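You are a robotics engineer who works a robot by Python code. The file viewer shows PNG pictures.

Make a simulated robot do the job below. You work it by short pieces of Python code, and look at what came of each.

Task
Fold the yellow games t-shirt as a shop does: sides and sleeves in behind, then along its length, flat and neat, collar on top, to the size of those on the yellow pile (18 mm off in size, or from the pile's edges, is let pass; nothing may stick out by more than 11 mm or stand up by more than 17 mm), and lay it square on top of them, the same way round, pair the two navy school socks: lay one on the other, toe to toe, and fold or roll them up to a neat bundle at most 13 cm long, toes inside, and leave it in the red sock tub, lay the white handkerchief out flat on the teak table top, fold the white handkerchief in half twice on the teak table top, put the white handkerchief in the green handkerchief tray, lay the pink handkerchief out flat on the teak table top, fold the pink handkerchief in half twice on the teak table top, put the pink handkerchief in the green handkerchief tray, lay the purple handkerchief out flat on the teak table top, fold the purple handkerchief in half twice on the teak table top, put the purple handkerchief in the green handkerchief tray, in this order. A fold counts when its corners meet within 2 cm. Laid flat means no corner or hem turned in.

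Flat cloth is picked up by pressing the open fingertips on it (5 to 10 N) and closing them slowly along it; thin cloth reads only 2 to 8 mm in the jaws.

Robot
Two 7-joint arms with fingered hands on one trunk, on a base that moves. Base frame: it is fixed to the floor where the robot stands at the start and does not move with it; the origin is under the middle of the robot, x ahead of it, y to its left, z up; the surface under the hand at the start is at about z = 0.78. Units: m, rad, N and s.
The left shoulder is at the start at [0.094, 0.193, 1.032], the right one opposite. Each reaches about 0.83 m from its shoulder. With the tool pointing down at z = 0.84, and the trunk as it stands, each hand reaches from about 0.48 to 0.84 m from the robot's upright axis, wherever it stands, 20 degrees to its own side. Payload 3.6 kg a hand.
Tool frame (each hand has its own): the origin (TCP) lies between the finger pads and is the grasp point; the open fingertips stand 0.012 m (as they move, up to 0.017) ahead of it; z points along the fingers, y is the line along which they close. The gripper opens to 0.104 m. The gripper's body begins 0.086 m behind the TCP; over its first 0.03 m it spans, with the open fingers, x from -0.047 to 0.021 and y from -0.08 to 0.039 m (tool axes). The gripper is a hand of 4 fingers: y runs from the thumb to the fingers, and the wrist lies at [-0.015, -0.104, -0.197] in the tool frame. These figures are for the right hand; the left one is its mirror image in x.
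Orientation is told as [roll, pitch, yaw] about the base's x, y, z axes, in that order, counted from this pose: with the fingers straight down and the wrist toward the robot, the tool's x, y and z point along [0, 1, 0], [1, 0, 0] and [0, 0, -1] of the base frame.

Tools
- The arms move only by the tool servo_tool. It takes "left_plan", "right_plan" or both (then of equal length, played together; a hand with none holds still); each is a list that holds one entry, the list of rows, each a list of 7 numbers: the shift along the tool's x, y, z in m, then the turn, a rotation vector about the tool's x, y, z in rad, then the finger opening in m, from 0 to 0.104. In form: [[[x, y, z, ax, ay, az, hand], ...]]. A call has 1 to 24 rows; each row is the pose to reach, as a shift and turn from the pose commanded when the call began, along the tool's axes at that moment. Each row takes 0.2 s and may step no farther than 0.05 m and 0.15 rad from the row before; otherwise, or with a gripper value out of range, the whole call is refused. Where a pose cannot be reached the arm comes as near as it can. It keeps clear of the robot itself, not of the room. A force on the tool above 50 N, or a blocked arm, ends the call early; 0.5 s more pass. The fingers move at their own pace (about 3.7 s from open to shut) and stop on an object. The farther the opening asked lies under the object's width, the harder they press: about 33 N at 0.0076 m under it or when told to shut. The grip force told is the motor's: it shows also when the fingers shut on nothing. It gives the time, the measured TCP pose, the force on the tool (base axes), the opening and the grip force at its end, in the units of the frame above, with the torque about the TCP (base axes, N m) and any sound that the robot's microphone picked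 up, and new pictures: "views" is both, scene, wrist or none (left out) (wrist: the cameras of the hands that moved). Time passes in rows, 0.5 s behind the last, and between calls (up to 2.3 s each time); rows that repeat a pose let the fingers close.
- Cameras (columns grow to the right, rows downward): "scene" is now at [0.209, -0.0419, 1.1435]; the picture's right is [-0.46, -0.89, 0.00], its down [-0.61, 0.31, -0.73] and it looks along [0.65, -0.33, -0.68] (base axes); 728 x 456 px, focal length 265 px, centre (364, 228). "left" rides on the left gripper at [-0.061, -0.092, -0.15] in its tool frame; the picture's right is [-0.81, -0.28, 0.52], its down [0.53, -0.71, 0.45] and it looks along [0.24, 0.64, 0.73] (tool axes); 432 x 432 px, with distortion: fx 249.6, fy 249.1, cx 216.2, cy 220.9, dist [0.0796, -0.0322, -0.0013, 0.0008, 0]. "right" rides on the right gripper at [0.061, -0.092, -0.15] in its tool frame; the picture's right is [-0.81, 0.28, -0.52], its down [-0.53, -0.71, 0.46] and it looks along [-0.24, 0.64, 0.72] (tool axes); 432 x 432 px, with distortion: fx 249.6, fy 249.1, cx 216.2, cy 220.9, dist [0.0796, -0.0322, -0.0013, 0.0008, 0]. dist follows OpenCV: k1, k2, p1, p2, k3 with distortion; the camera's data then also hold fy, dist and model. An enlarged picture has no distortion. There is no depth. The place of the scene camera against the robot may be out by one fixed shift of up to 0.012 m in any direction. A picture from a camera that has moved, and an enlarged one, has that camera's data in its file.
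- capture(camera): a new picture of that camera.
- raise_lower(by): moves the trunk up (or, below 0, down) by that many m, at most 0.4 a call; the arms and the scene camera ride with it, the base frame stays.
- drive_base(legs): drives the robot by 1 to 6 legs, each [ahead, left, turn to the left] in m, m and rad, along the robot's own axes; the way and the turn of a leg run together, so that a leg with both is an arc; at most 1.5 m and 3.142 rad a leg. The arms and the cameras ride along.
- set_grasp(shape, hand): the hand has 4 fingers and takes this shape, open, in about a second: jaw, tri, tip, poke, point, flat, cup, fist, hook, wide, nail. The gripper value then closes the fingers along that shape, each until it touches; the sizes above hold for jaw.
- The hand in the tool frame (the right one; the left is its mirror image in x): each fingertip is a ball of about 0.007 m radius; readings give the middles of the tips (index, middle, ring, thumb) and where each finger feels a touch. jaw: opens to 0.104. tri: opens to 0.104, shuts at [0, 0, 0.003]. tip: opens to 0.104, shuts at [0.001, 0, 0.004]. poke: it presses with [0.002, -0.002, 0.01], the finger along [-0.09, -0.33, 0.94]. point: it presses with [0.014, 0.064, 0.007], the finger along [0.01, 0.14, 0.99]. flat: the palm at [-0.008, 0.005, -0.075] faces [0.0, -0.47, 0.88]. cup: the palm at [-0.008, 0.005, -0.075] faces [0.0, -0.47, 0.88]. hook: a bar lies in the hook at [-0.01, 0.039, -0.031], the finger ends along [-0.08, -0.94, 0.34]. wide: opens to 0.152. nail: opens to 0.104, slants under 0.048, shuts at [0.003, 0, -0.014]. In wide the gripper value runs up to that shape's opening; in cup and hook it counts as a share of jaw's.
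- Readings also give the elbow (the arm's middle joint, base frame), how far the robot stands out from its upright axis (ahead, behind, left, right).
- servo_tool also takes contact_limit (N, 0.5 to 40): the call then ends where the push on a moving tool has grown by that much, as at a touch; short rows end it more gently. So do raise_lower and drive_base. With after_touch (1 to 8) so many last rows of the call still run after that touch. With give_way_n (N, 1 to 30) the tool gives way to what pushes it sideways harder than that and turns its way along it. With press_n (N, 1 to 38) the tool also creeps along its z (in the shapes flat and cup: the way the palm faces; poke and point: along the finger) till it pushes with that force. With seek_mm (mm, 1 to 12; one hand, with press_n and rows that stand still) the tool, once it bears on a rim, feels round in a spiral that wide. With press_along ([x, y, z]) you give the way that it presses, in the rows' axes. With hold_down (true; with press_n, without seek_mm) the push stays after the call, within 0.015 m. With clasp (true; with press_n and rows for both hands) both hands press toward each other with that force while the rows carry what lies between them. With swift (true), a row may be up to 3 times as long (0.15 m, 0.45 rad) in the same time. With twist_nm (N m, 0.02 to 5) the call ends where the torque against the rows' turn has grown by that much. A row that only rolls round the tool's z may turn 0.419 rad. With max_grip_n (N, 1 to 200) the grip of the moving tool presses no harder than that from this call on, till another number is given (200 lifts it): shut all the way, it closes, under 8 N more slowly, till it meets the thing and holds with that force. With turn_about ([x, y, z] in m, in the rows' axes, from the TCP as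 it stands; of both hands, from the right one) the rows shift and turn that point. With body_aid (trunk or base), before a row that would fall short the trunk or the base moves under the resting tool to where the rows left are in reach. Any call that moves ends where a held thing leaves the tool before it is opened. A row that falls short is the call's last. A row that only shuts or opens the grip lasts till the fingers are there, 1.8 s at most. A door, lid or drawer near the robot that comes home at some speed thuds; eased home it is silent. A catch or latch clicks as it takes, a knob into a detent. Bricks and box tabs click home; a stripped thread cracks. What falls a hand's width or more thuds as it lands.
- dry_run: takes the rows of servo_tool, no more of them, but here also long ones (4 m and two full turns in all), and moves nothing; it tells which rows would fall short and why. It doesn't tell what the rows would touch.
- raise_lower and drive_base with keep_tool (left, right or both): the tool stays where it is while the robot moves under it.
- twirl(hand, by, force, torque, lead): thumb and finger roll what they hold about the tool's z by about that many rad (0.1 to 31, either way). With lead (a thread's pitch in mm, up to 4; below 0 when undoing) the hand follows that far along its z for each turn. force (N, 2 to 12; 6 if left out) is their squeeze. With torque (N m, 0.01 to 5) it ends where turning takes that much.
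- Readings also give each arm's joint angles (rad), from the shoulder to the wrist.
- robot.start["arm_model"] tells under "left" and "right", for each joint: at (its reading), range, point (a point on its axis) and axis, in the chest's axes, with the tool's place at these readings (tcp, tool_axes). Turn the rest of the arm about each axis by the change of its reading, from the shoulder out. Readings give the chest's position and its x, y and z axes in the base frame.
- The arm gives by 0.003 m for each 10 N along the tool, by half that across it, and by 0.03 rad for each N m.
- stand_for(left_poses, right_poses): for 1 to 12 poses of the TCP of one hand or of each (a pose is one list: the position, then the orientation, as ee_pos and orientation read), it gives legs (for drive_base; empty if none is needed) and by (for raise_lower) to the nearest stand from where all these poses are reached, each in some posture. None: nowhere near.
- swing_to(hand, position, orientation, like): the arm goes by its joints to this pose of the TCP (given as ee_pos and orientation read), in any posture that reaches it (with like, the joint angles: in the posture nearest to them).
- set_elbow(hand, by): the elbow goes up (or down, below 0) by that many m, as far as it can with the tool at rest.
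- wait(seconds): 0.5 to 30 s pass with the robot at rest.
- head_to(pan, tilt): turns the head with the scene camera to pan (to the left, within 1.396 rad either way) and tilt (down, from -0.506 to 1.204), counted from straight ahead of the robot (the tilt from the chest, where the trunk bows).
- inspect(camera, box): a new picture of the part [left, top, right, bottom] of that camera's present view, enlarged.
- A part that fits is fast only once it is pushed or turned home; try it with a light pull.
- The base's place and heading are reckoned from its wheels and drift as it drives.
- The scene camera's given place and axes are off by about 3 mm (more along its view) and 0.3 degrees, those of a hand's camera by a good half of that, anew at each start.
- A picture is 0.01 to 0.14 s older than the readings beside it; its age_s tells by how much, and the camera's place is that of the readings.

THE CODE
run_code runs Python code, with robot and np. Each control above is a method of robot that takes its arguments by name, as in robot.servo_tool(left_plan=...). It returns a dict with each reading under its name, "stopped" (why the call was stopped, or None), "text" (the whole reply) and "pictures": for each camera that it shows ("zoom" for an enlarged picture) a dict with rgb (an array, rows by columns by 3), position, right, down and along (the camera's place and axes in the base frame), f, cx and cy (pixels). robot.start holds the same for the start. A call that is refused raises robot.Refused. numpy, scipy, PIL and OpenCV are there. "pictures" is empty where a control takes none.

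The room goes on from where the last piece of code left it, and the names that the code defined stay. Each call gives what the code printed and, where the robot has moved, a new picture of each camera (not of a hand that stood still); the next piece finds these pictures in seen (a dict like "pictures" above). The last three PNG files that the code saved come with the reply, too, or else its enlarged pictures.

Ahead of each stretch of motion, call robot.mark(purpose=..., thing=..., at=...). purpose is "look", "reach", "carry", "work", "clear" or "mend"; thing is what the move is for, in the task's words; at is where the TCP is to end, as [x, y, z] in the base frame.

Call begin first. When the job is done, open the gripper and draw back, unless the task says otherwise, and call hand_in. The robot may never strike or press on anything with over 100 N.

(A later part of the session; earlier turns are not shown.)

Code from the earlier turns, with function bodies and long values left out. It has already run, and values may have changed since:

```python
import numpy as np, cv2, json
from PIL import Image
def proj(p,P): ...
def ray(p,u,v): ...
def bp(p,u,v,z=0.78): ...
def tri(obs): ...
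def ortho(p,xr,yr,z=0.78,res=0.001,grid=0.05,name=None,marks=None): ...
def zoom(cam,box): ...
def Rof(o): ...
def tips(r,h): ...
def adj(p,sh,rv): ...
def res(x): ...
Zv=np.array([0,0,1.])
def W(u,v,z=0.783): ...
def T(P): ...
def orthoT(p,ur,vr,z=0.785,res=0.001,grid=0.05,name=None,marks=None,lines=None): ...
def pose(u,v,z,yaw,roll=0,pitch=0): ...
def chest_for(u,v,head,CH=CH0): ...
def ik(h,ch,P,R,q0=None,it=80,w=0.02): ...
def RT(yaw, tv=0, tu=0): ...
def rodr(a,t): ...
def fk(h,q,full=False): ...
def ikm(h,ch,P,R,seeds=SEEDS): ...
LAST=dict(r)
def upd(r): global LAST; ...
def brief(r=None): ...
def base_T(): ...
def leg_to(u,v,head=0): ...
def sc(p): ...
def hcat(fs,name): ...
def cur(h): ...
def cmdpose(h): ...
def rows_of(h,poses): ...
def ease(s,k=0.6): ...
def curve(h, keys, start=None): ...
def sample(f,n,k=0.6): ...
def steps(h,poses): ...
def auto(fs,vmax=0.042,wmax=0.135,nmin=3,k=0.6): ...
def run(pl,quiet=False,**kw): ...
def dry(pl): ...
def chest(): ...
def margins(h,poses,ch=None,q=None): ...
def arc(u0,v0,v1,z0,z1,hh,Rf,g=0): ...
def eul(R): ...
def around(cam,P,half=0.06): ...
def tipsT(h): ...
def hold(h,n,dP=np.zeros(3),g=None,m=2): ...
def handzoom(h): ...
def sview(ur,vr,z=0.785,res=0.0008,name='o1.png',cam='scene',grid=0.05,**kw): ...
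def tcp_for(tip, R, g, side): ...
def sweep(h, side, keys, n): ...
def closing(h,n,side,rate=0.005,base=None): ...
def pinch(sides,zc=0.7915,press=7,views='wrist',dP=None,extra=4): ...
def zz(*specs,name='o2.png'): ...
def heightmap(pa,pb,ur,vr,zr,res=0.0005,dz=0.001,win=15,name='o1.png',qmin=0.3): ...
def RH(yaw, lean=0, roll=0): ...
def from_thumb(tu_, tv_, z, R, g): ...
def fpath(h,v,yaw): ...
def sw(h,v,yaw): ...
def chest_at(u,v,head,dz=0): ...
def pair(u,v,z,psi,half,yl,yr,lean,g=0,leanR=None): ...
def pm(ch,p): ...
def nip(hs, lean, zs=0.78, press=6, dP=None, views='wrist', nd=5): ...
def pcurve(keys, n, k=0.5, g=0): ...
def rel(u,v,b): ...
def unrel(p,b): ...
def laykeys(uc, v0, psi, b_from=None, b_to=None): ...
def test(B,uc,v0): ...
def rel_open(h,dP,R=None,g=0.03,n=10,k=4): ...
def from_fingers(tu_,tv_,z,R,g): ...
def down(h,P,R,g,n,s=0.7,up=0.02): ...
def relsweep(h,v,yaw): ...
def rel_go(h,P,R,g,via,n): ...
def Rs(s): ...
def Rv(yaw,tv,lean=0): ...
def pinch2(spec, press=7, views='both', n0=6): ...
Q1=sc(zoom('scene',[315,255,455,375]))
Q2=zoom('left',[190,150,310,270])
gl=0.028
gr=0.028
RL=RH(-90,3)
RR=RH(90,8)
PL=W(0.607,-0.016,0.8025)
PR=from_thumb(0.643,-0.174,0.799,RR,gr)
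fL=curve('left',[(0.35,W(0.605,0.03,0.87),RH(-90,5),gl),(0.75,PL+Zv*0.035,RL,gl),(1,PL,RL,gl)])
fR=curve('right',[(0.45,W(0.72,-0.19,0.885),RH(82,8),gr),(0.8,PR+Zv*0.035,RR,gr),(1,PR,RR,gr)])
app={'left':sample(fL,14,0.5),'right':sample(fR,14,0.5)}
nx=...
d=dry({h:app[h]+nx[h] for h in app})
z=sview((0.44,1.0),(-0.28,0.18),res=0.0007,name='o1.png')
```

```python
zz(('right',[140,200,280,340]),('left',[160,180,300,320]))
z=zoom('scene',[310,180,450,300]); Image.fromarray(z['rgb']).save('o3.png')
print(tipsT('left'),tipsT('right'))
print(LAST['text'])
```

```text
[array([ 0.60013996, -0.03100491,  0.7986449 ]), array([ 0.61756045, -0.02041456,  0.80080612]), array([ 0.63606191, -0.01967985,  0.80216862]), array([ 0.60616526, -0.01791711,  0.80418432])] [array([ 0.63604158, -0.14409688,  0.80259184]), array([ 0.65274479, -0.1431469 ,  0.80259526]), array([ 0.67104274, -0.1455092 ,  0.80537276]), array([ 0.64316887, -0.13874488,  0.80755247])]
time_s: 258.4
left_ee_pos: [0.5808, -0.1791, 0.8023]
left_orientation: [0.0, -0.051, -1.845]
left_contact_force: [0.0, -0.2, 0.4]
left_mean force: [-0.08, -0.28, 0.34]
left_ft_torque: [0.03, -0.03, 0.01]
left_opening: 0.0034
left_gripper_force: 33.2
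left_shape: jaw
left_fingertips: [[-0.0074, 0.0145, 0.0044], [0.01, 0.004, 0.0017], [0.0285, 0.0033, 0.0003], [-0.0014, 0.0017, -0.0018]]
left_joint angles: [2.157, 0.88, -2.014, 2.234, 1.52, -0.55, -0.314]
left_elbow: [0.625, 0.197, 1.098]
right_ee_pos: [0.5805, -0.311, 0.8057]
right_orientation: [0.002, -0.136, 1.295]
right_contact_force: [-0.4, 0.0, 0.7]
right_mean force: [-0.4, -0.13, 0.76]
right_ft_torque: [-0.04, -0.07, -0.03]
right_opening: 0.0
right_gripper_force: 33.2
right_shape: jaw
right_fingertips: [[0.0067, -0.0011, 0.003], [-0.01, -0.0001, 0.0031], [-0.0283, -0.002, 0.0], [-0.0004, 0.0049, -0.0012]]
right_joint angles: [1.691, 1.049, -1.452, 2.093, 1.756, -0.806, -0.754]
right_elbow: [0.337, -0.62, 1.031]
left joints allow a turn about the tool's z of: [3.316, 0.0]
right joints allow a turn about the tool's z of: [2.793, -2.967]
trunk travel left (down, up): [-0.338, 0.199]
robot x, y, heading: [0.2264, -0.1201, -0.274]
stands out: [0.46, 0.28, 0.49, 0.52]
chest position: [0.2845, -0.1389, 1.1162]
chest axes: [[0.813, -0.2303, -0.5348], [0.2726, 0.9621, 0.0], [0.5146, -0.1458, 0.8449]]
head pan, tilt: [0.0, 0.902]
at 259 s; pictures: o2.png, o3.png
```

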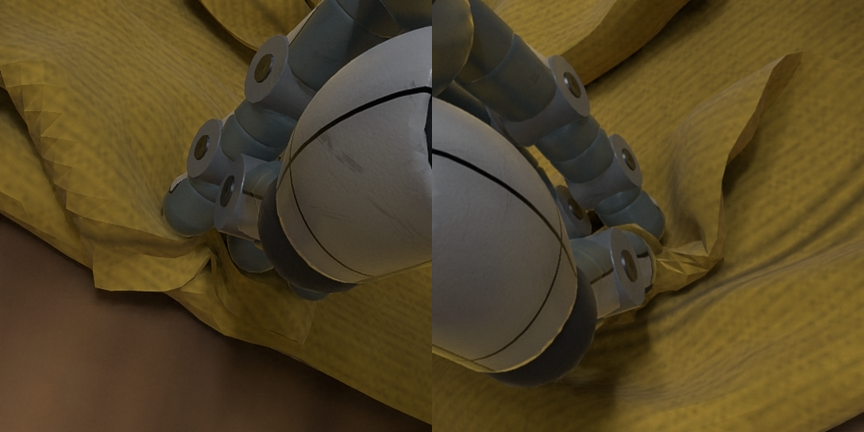

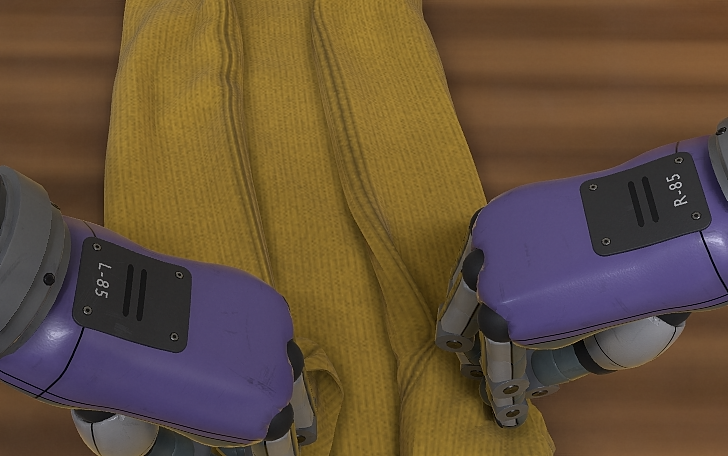

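```python
fl=curve('left',[(0.45,W(0.604,0.035,0.84),RH(-90,14),0),(1,W(0.60,0.078,0.835),RH(-90,25),0)])
fr=curve('right',[(0.15,W(0.643,-0.140,0.815),RH(90,8),0),(0.55,W(0.645,-0.10,0.84),RH(90,5),0),(1,W(0.645,-0.045,0.817),RH(90,0),0)])
pl={'left':sample(fl,10,0.5),'right':sample(fr,10,0.5)}
print([steps(h,p) for h,p in pl.items()])
r=dry(pl)
if 'short' not in r['text'].replace('none falls short','').replace('no row falls short',''):
    robot.mark(purpose='work',thing='yellow games t-shirt',at=list(W(0.645,-0.045,0.817)))
    run(pl,views='both')
    z=sview((0.44,1.0),(-0.28,0.18),res=0.0007,name='o1.png')
```

```text
[(np.float64(0.016249118729549074), np.float64(0.05142921198685613)), (np.float64(0.016909715125930508), np.float64(0.023211340151939503))]
every row is in reach
left fingertips at the last pose, as now bent (base frame): [[0.588, -0.098, 0.836], [0.607, -0.093, 0.834], [0.625, -0.096, 0.836], [0.596, -0.087, 0.836]]
right fingertips at the last pose, as now bent (base frame): [[0.602, -0.215, 0.815], [0.621, -0.22, 0.815], [0.636, -0.225, 0.818], [0.613, -0.211, 0.819]]
t 261.3 stopped None
  left T [0.5995 0.0783 0.8346] ori [  0.1 -24.7 -90. ] F [-0.2, -0.5, 0.0] open 0.0016 grip 33.2 q [1.854, 1.377, -1.752, 2.149, 2.471, -0.682, -1.524]
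  right T [ 0.6447 -0.0443  0.818 ] ori [ 0.1 -0.1 89.8] F [-0.4, -0.4, 0.5] open 0.0 grip 3.4 q [1.852, 0.684, -1.552, 2.063, 1.45, -0.902, -0.244]
  > left joints allow a turn about the tool's z of: [2.793, -0.524]
  > right joints allow a turn about the tool's z of: [2.618, -3.142]
  err left [-0.0005  0.0003 -0.0004] 0.006
  err right [-0.0003  0.0007  0.001 ] 0.005
at 261 s; pictures: scene, right, left, o1.png
```

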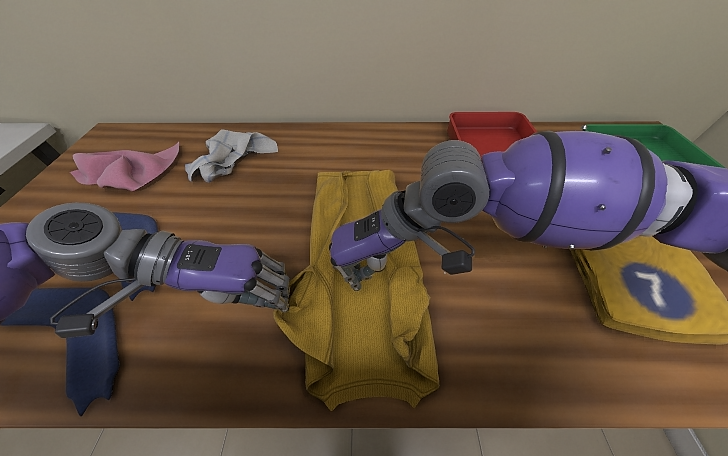

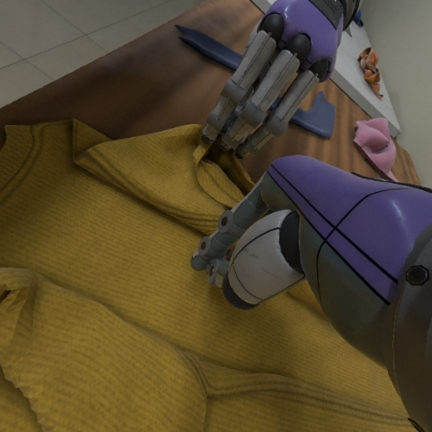

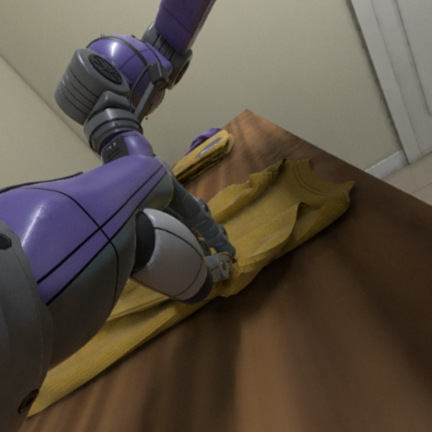

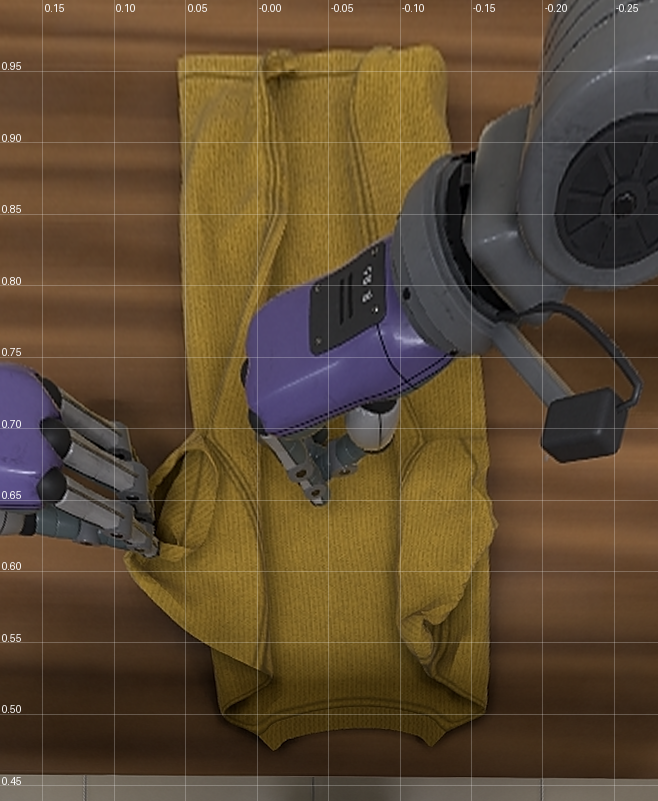

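```python
z=sview((0.48,0.74),(-0.22,0.0),res=0.00035,name='o1.png',grid=0.02)
Image.fromarray(z['rgb']).save('o3.png'); zs=z
zr=zoom('right',[0,230,230,432]); zl=zoom('left',[190,130,350,270])
Image.fromarray(zr['rgb']).save('t0.png'); Image.fromarray(zl['rgb']).save('t1.png'); hcat(['t0.png','t1.png'],'o2.png')
```

```text
at 261 s; pictures: o1.png, o3.png, o2.png
```

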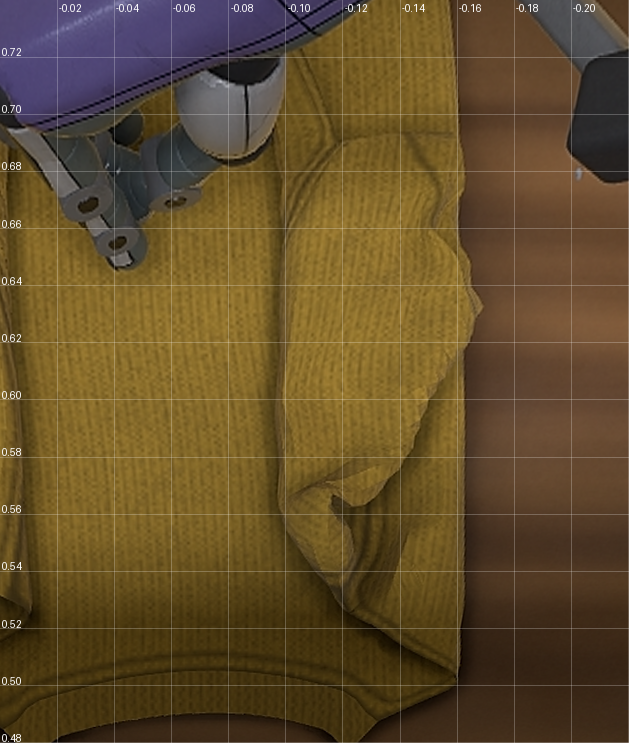

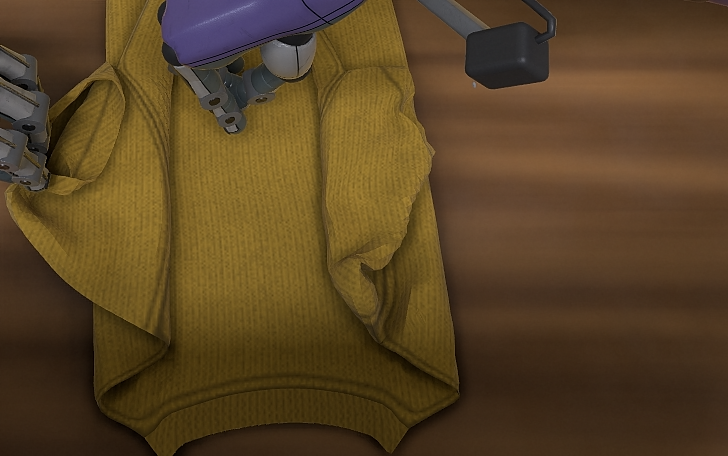

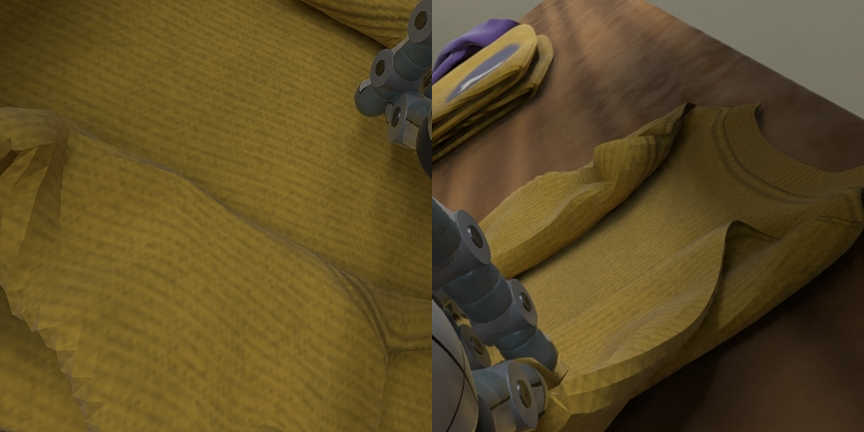

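```python
zs=sc(zoom('scene',[375,255,445,365])); zr=zoom('right',[0,240,110,432]); zl=zoom('left',[205,150,295,220])
for n,p in (('a.png',zs),('b.png',zr),('c.png',zl)):
    I=Image.fromarray(p['rgb']); I=I.resize((I.width*2,I.height*2),Image.BICUBIC) if n!='a.png' else I; I=Image.fromarray(np.clip(np.array(I)*1.7,0,255).astype(np.uint8)); I.save(n); print(p['rgb'].shape)
```

```text
(456, 728, 3)
(432, 432, 3)
(432, 432, 3)
at 261 s; pictures: a.png, b.png, c.png
```

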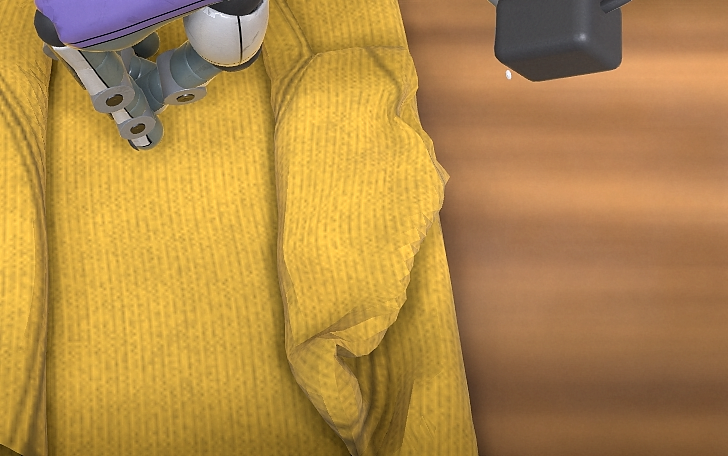

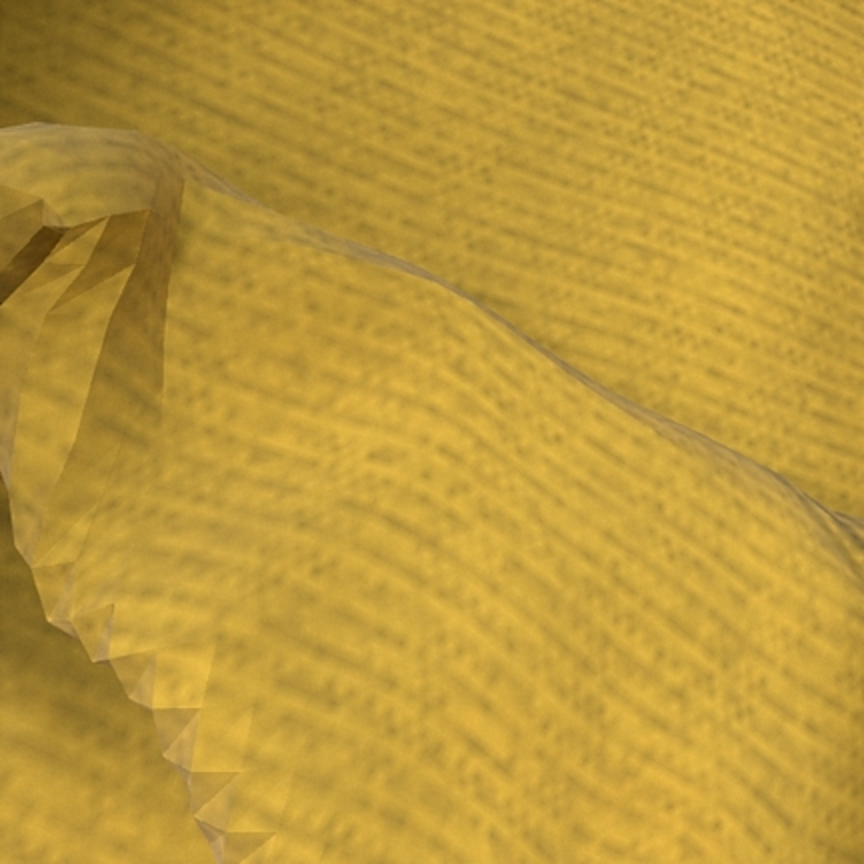

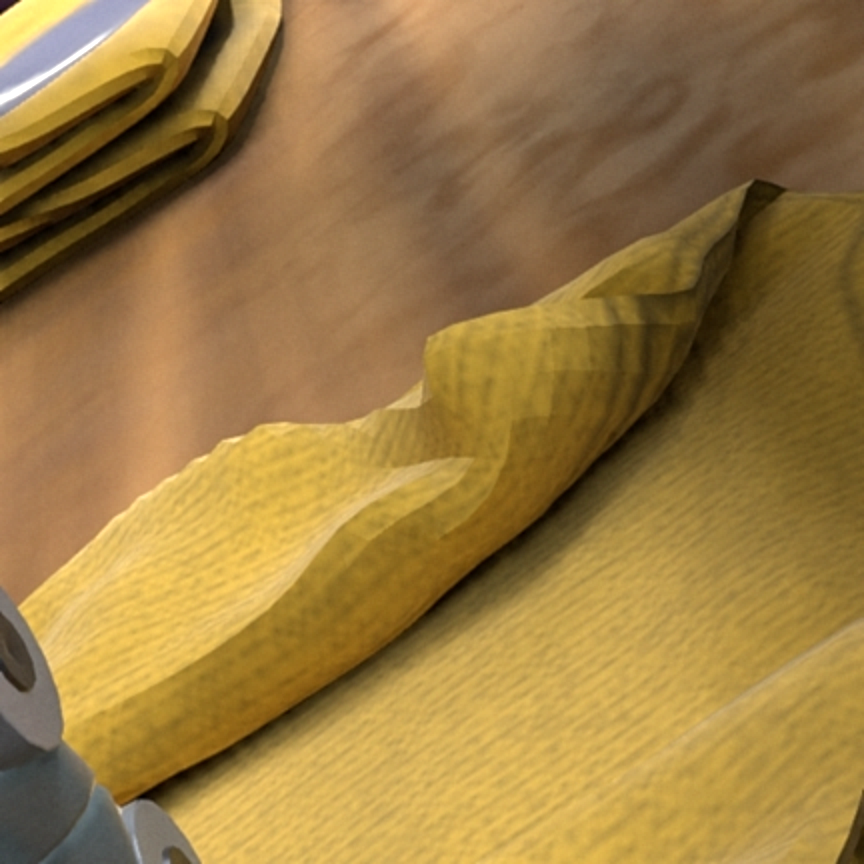

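```python
for obs in ([(zs,337,346),(zr,30,114),(zl,215,169)],[(zs,406,298),(zr,48,330),(zl,111,220)],[(zs,392,328),(zr,12,278),(zl,135,212)],[(zs,296,350),(zr,90,92),(zl,236,229)]):
    X,e=tri(obs); print(np.round(T(X),4),np.round(e,4))
```

```text
[ 0.5545 -0.1097  0.8162] [0.0037 0.0022 0.0023]
[ 0.582  -0.139   0.8085] [0.0057 0.0022 0.0077]
[ 0.5721 -0.1331  0.8084] [0.0062 0.0033 0.0093]
[ 0.5581 -0.0974  0.8019] [0.0029 0.0018 0.0017]
at 261 s; pictures: none, as the robot has not moved
```

```python
Pg=W(0.586,-0.135,0.8025); Rg=RH(80,4)
f=curve('right',[(0.3,W(0.628,-0.070,0.838),RH(87,2),0.036),(0.7,W(0.588,-0.133,0.838),Rg,0.036),(1,Pg,Rg,0.036)],start=(*cur('right'),0.013))
pl={'right':sample(f,11,0.4)}
print(steps('right',pl['right']))
r=dry(pl)
if r['text'].startswith('every'):
    robot.mark(purpose='mend',thing='yellow games t-shirt',at=list(Pg))
    run(pl,views='both')
    zz(('right',[140,170,300,330]),('left',[190,110,330,250]))
```

```text
(np.float64(0.02660952987447334), np.float64(0.03540775045599377))
every row is in reach
right fingertips at the last pose, as now bent (base frame): [[0.521, -0.282, 0.798], [0.54, -0.293, 0.799], [0.555, -0.298, 0.802], [0.53, -0.287, 0.805]]
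t 264.0 stopped None
  left T [0.5996 0.0785 0.8346] ori [  0.1 -24.7 -90. ] F [-0.2, -0.3, -0.1] open 0.0016 grip 32.7 q [1.855, 1.377, -1.752, 2.147, 2.471, -0.682, -1.522]
  right T [ 0.5863 -0.1352  0.8021] ori [ 0.2 -4.2 80.3] F [-0.6, 0.0, 1.1] open 0.0365 grip 0.0 q [1.714, 1.122, -1.573, 2.375, 1.295, -0.731, -0.188]
  > right joints allow a turn about the tool's z of: [0.349, -3.665]
  err right [ 0.0003 -0.0002 -0.0004] 0.007
at 264 s; pictures: scene, right, o2.png
```

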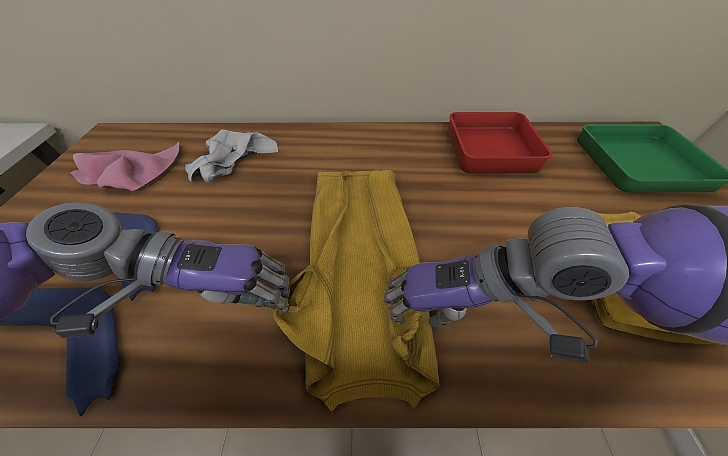

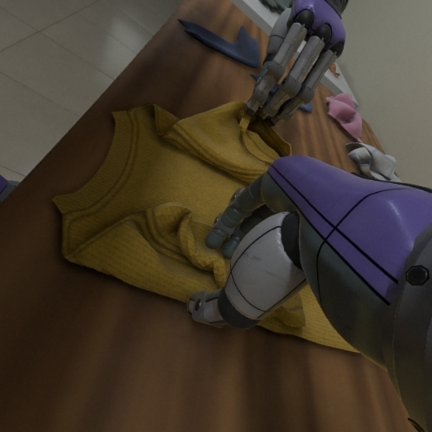

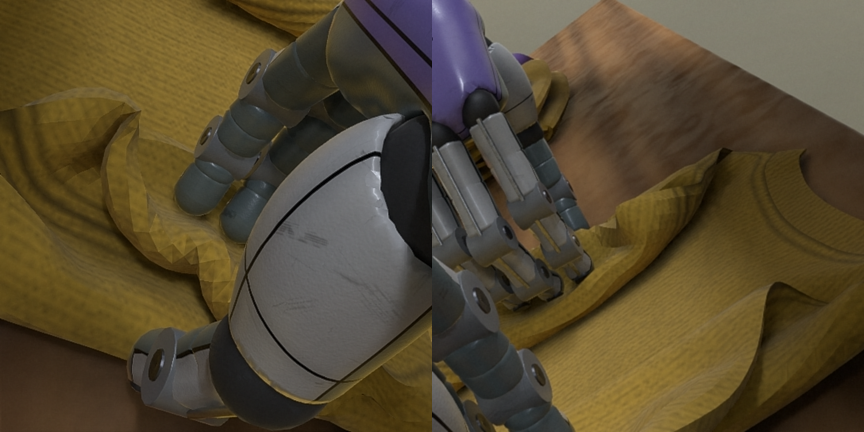

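```python
print(np.round(tipsT('right'),4))
P,R=cur('right')
rows=[(P+R[:,1]*0.004*min(1,(i+1)/6)*np.array([1,1,0]),R,max(0.0,0.0365-0.005*(i+1)) if 0.0365-0.005*(i+1)>0.0125 else 0.0) for i in range(10)]
robot.mark(purpose='reach',thing='yellow games t-shirt',at=list(rows[-1][0]))
r=run({'right':rows},views='wrist')
zz(('right',[140,170,300,330]),('left',[190,110,330,250]))
```

```text
[[ 0.5846 -0.1091  0.7997]
 [ 0.6013 -0.1125  0.7997]
 [ 0.6186 -0.1145  0.8039]
 [ 0.5817 -0.1607  0.7976]]
t 266.5 stopped None
  left T [0.5996 0.0785 0.8346] ori [  0.1 -24.7 -90. ] F [-0.2, -0.4, 0.0] open 0.0016 grip 33.3 q [1.855, 1.377, -1.752, 2.147, 2.471, -0.684, -1.522]
  right T [ 0.5875 -0.1318  0.8021] ori [ 0.2 -4.2 80.3] F [0.1, -0.2, 1.2] open 0.0034 grip 33.1 q [1.712, 1.108, -1.571, 2.372, 1.286, -0.735, -0.175]
  > right joints allow a turn about the tool's z of: [0.349, -3.665]
  err right [ 0.0005 -0.0005  0.    ] 0.0
at 267 s; pictures: scene, right, o2.png
```

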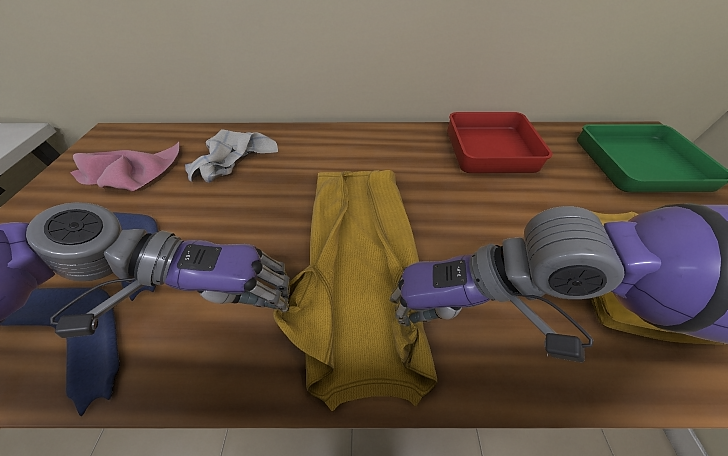

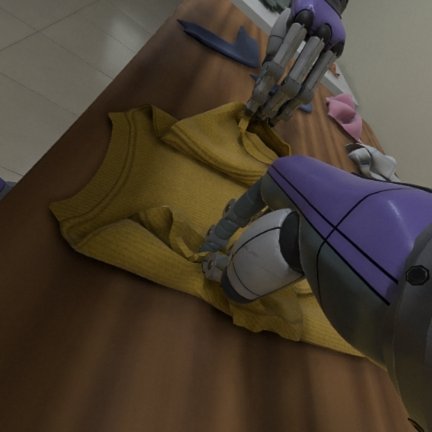

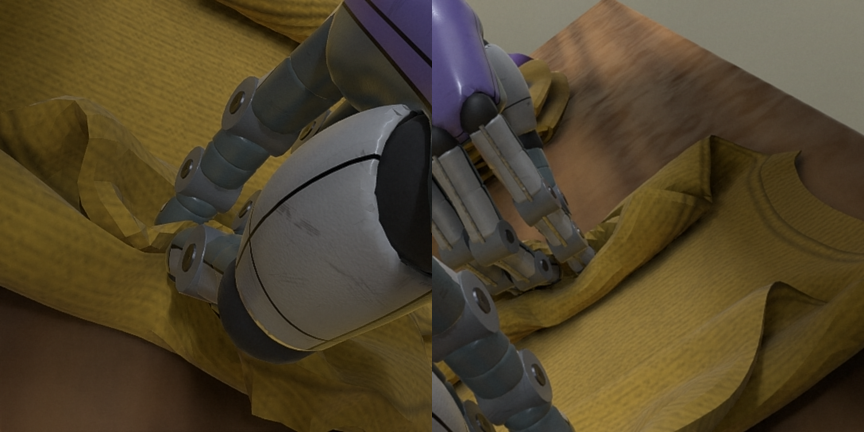

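```python
f=curve('right',[(0.5,W(0.587,-0.125,0.822),RH(83,4),0),(1,W(0.585,-0.105,0.834),RH(88,4),0)])
pl={'right':sample(f,5,0.4)}
robot.mark(purpose='work',thing='yellow games t-shirt',at=list(W(0.585,-0.105,0.834)))
r=run(pl,views='both')
z=sview((0.46,0.80),(-0.24,0.12),res=0.0005,name='o1.png',grid=0.02)
zz(('right',[60,150,320,410]),('left',[190,90,370,270]))
```

```text
t 268.2 stopped None
  left T [0.5996 0.0784 0.8346] ori [  0.1 -24.7 -90. ] F [-0.3, -0.3, 0.0] open 0.0016 grip 33.2 q [1.855, 1.377, -1.752, 2.147, 2.471, -0.684, -1.522]
  right T [ 0.5853 -0.1047  0.8339] ori [-0.3 -3.8 87.8] F [-0.1, -0.2, 0.3] open 0.001 grip 32.9 q [1.794, 1.004, -1.524, 2.37, 1.414, -0.834, -0.229]
  > right joints allow a turn about the tool's z of: [0.349, -3.491]
  err right [ 0.0003  0.0003 -0.0001] 0.007
at 269 s; pictures: scene, right, o1.png, o2.png
```

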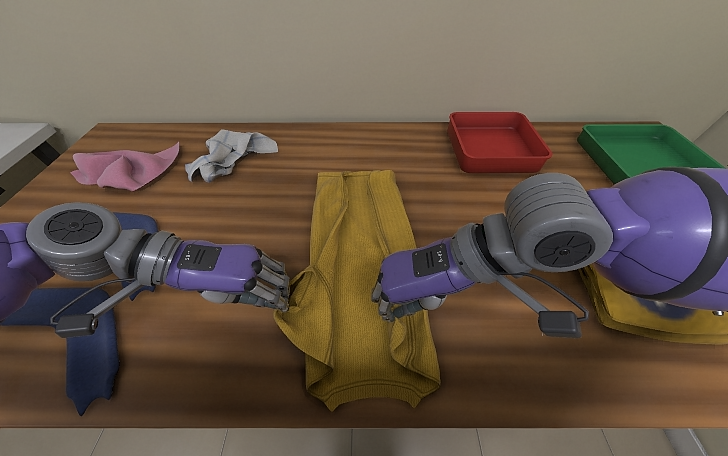

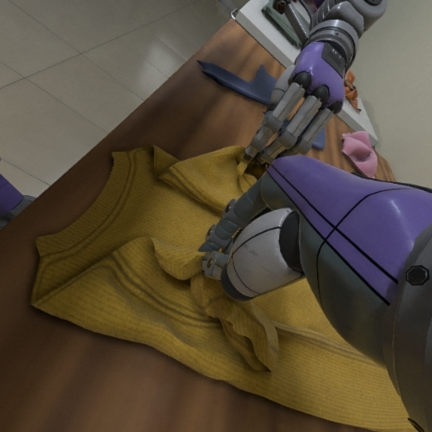

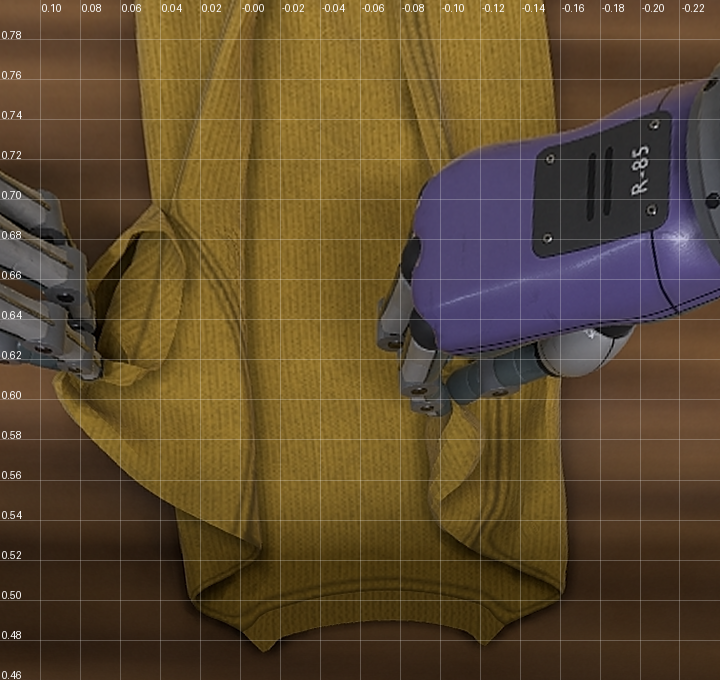

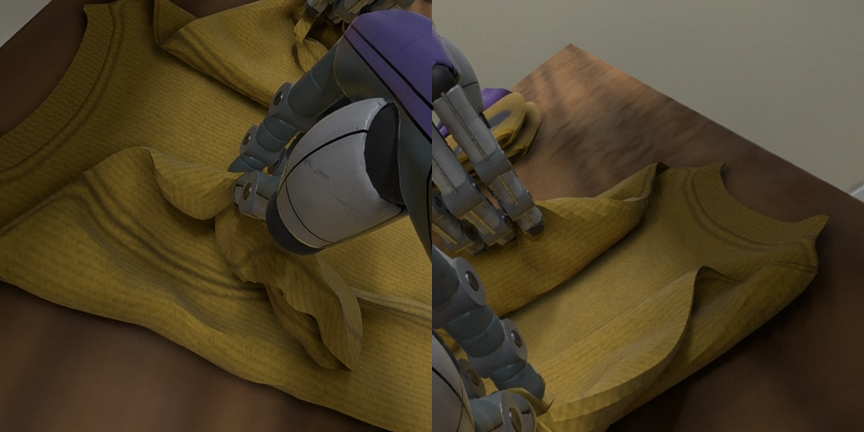

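```python
f=curve('right',[(0.5,W(0.588,-0.072,0.830),RH(90,4),0),(1,W(0.592,-0.048,0.812),RH(92,4),0)])
pl={'right':sample(f,5,0.4)}
robot.mark(purpose='work',thing='yellow games t-shirt',at=list(W(0.592,-0.048,0.812)))
r=run(pl,views='both')
z=sview((0.46,0.80),(-0.24,0.12),res=0.0005,name='o1.png',grid=0.02)
zz(('right',[60,150,320,410]),('left',[190,90,370,270]))
```

```text
t 270.1 stopped None
  left T [0.5996 0.0784 0.8347] ori [  0.1 -24.7 -90. ] F [-0.3, -0.5, 0.0] open 0.0016 grip 33.2 q [1.855, 1.377, -1.752, 2.149, 2.471, -0.684, -1.522]
  right T [ 0.5913 -0.0475  0.8118] ori [ 0.1 -4.4 92. ] F [-0.3, 0.0, 0.4] open 0.0013 grip 33.4 q [1.78, 0.778, -1.573, 2.244, 1.344, -0.82, -0.19]
  > right joints allow a turn about the tool's z of: [1.571, -3.316]
  err right [-0.0007  0.0005 -0.0002] 0.007
at 270 s; pictures: scene, right, o1.png, o2.png
```

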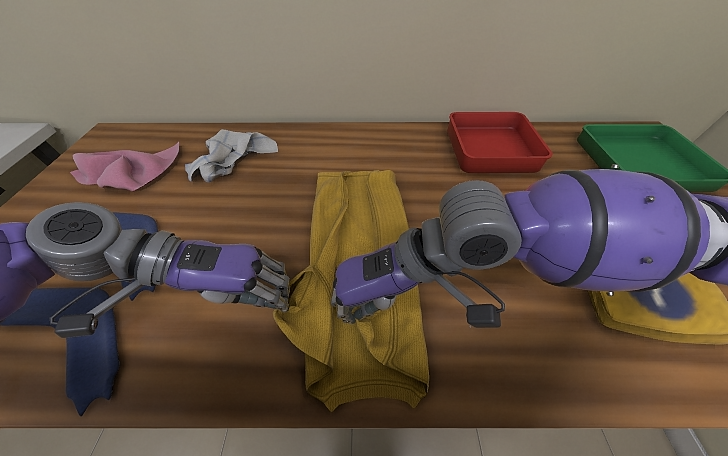

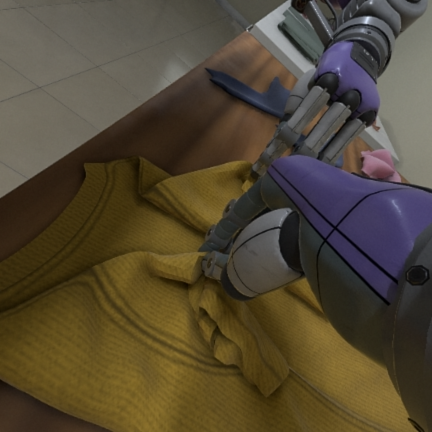

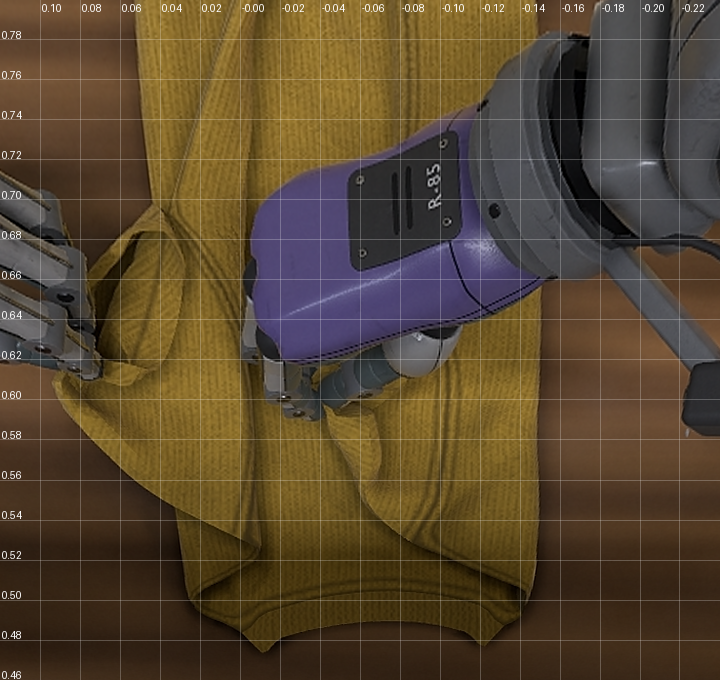

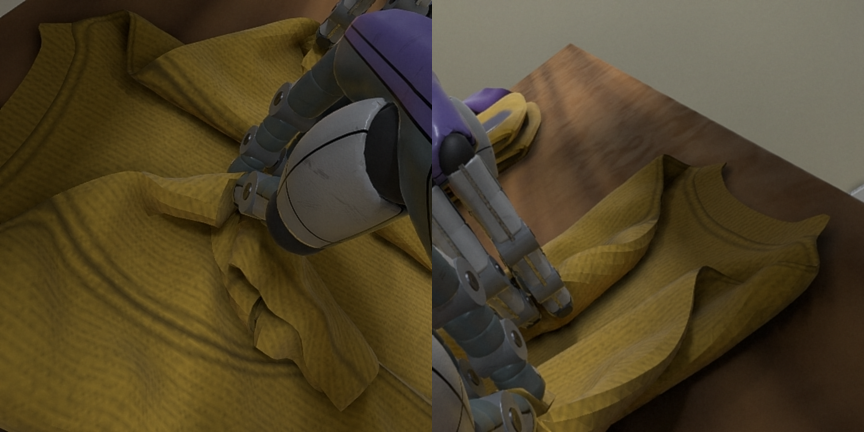

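```python
P,R=cur('right')
f=curve('right',[(0.2,W(0.592,-0.060,0.807),RH(92,4),0.0),(0.28,W(0.592,-0.060,0.807),RH(92,4),0.013),(0.55,W(0.592,-0.060,0.812),RH(92,4),0.026),(0.75,W(0.598,-0.070,0.845),RH(91,6),0.03),(1,W(0.615,-0.105,0.865),RH(90,10),0.034)])
rows=[f((i+1)/13) for i in range(13)]; rows=[(p,r_,g if g>=0.0125 else 0.0) for p,r_,g in rows]
robot.mark(purpose='clear',thing='yellow games t-shirt',at=list(rows[-1][0]))
r=run({'right':rows},views='both')
z=sview((0.46,0.80),(-0.24,0.12),res=0.0005,name='o1.png',grid=0.02)
zz(('right',[60,150,320,410]),('left',[190,90,370,270]))
```

```text
t 274.1 stopped None
  left T [0.5995 0.0786 0.8347] ori [  0.1 -24.7 -90. ] F [-0.2, -0.3, -0.1] open 0.0016 grip 33.1 q [1.854, 1.377, -1.752, 2.147, 2.471, -0.682, -1.524]
  right T [ 0.6151 -0.1046  0.8658] ori [ 0.2 -9.7 90.2] F [-0.5, 0.4, 0.4] open 0.034 grip 0.0 q [1.831, 1.023, -1.459, 2.257, 1.714, -0.805, -0.497]
  > right joints allow a turn about the tool's z of: [0.698, -3.142]
  err right [0.0001 0.0004 0.0008] 0.007
at 274 s; pictures: scene, right, o1.png, o2.png
```

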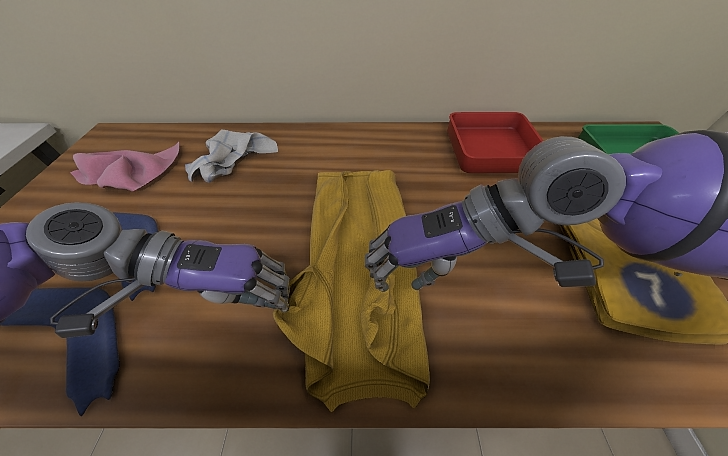

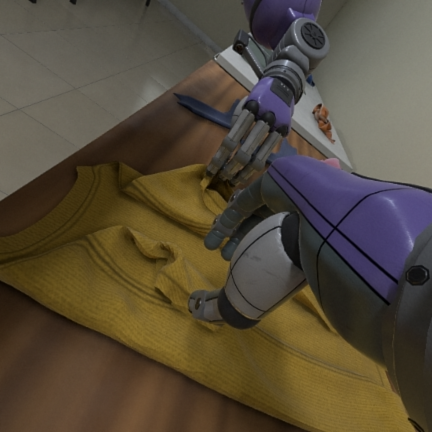

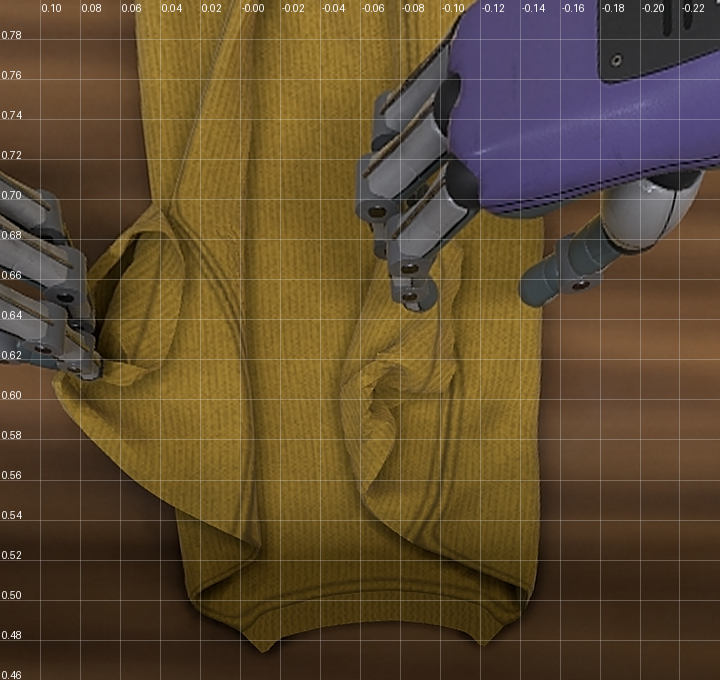

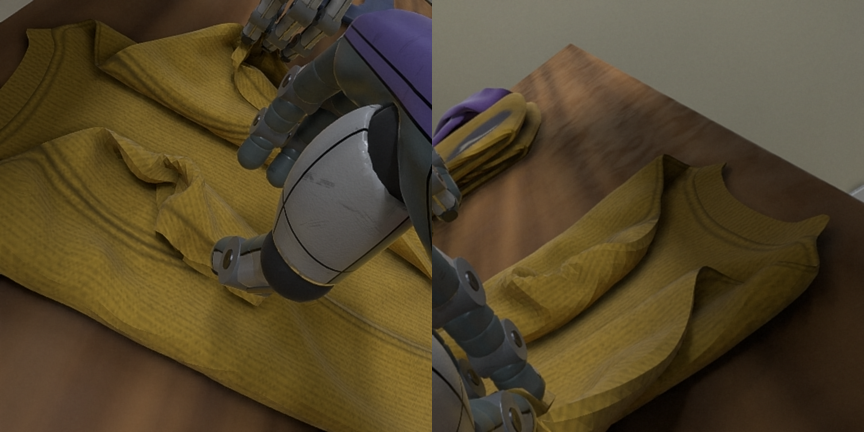

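```python
zs=sc(zoom('scene',[355,275,410,365])); zr=zoom('right',[115,215,225,325]); zl=zoom('left',[205,160,295,250])
for n,p in (('a.png',zs),('b.png',zr),('c.png',zl)):
    I=Image.fromarray(p['rgb']); I=I.resize((I.width*2,I.height*2),Image.BICUBIC); I=Image.fromarray(np.clip(np.array(I)*1.7,0,255).astype(np.uint8)); 
    if n=='a.png': I=I.crop((400,0,1100,912))
    I.save(n); print(p['rgb'].shape)
```

```text
(456, 728, 3)
(432, 432, 3)
(432, 432, 3)
at 274 s; pictures: a.png, b.png, c.png
```

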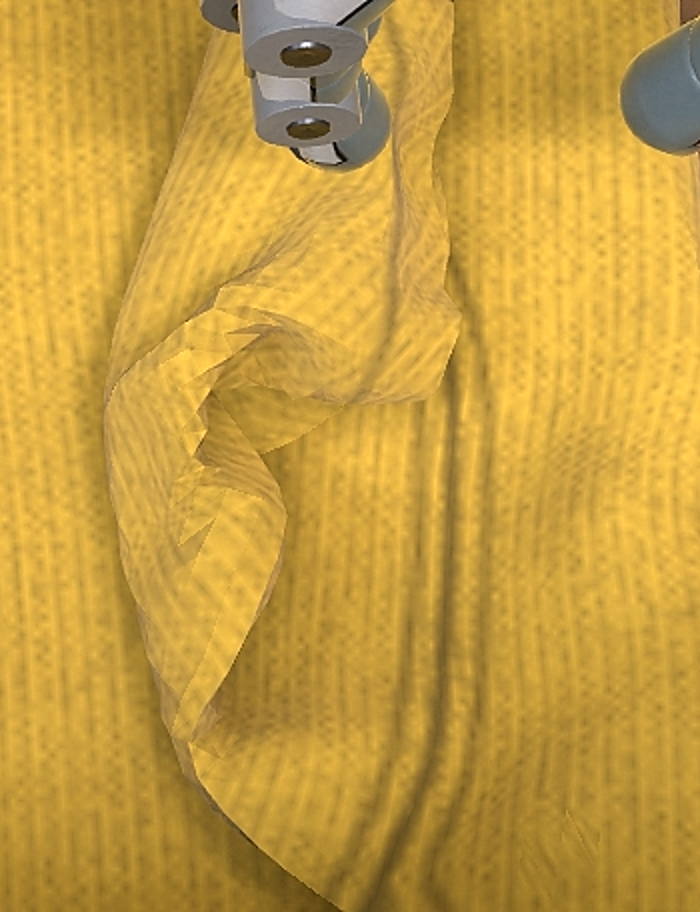

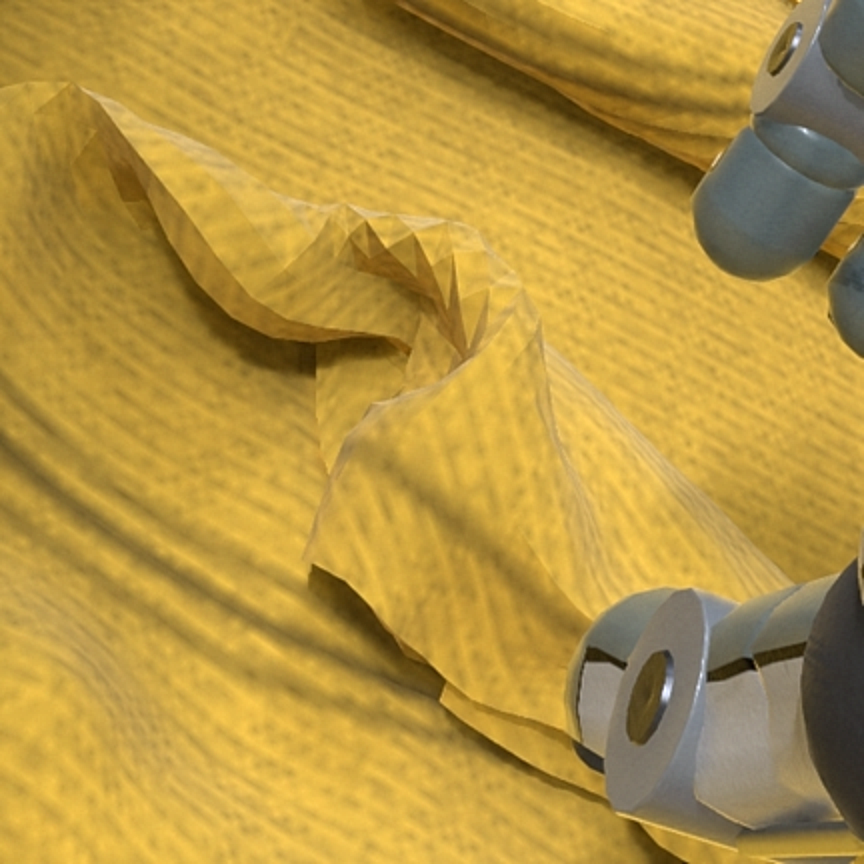

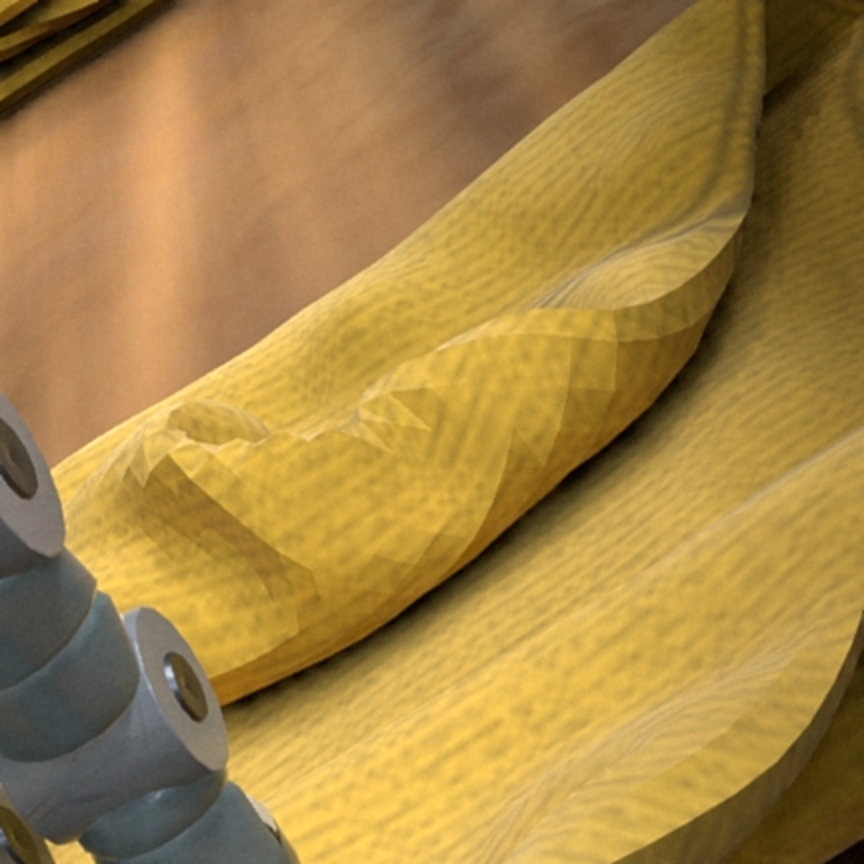

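```python
for obs in ([(zs,414,199.5),(zr,154,281)],[(zs,312.5,145),(zr,265,147),(zl,82,217)],[(zs,372,202),(zr,186,202)],[(zs,429,160),(zr,220,350)],[(zs,288,370),(zr,37,42),(zl,373,104)],[(zs,342,255),(zr,140,168)]):
    X,e=tri(obs); print(np.round(T(X),4),np.round(e,4))
```

```text
[ 0.5961 -0.1002  0.8034] [0.0012 0.0012]
[ 0.6036 -0.0671  0.8199] [0.0045 0.0017 0.0038]
[ 0.5922 -0.0862  0.8145] [0.0003 0.0003]
[ 0.6138 -0.1059  0.7991] [0.0021 0.0021]
[ 0.5387 -0.0592  0.8044] [0.0091 0.0063 0.0151]
[ 0.5804 -0.077   0.8043] [0.0002 0.0002]
at 274 s; pictures: none, as the robot has not moved
```

```python
Rg=RH(90,12); g=0.024
Pg=from_thumb(0.599,-0.116,0.8012,Rg,g); print(T(Pg))
f=curve('right',[(0.6,Pg+Zv*0.022,Rg,g),(1,Pg,Rg,g)])
rows=sample(f,7,0.4)
rows+=[(Pg+W(0,0.003,-0.003)*min(1,(i+1)/4),Rg,(g-0.005*(i+1)) if g-0.005*(i+1)>0.0125 else 0.0) for i in range(8)]
robot.mark(purpose='reach',thing='yellow games t-shirt',at=list(rows[-1][0]))
r=run({'right':rows},views='wrist')
zz(('right',[140,170,300,330]),('left',[190,110,330,250]))
```

```text
[ 0.599      -0.09814289  0.80857384]
t 278.0 stopped None
  left T [0.5996 0.0785 0.8346] ori [  0.1 -24.7 -90. ] F [-0.3, -0.5, 0.0] open 0.0016 grip 33.0 q [1.854, 1.377, -1.752, 2.147, 2.471, -0.682, -1.522]
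  right T [ 0.5991 -0.0957  0.806 ] ori [ -0.2 -11.9  89.7] F [-0.6, 0.1, 0.5] open 0.0 grip 33.1 q [1.67, 1.014, -1.524, 2.246, 1.552, -0.663, -0.529]
  > right joints allow a turn about the tool's z of: [0.698, -3.491]
  err right [ 0.0001 -0.0006  0.0004] 0.007
at 278 s; pictures: scene, right, o2.png
```

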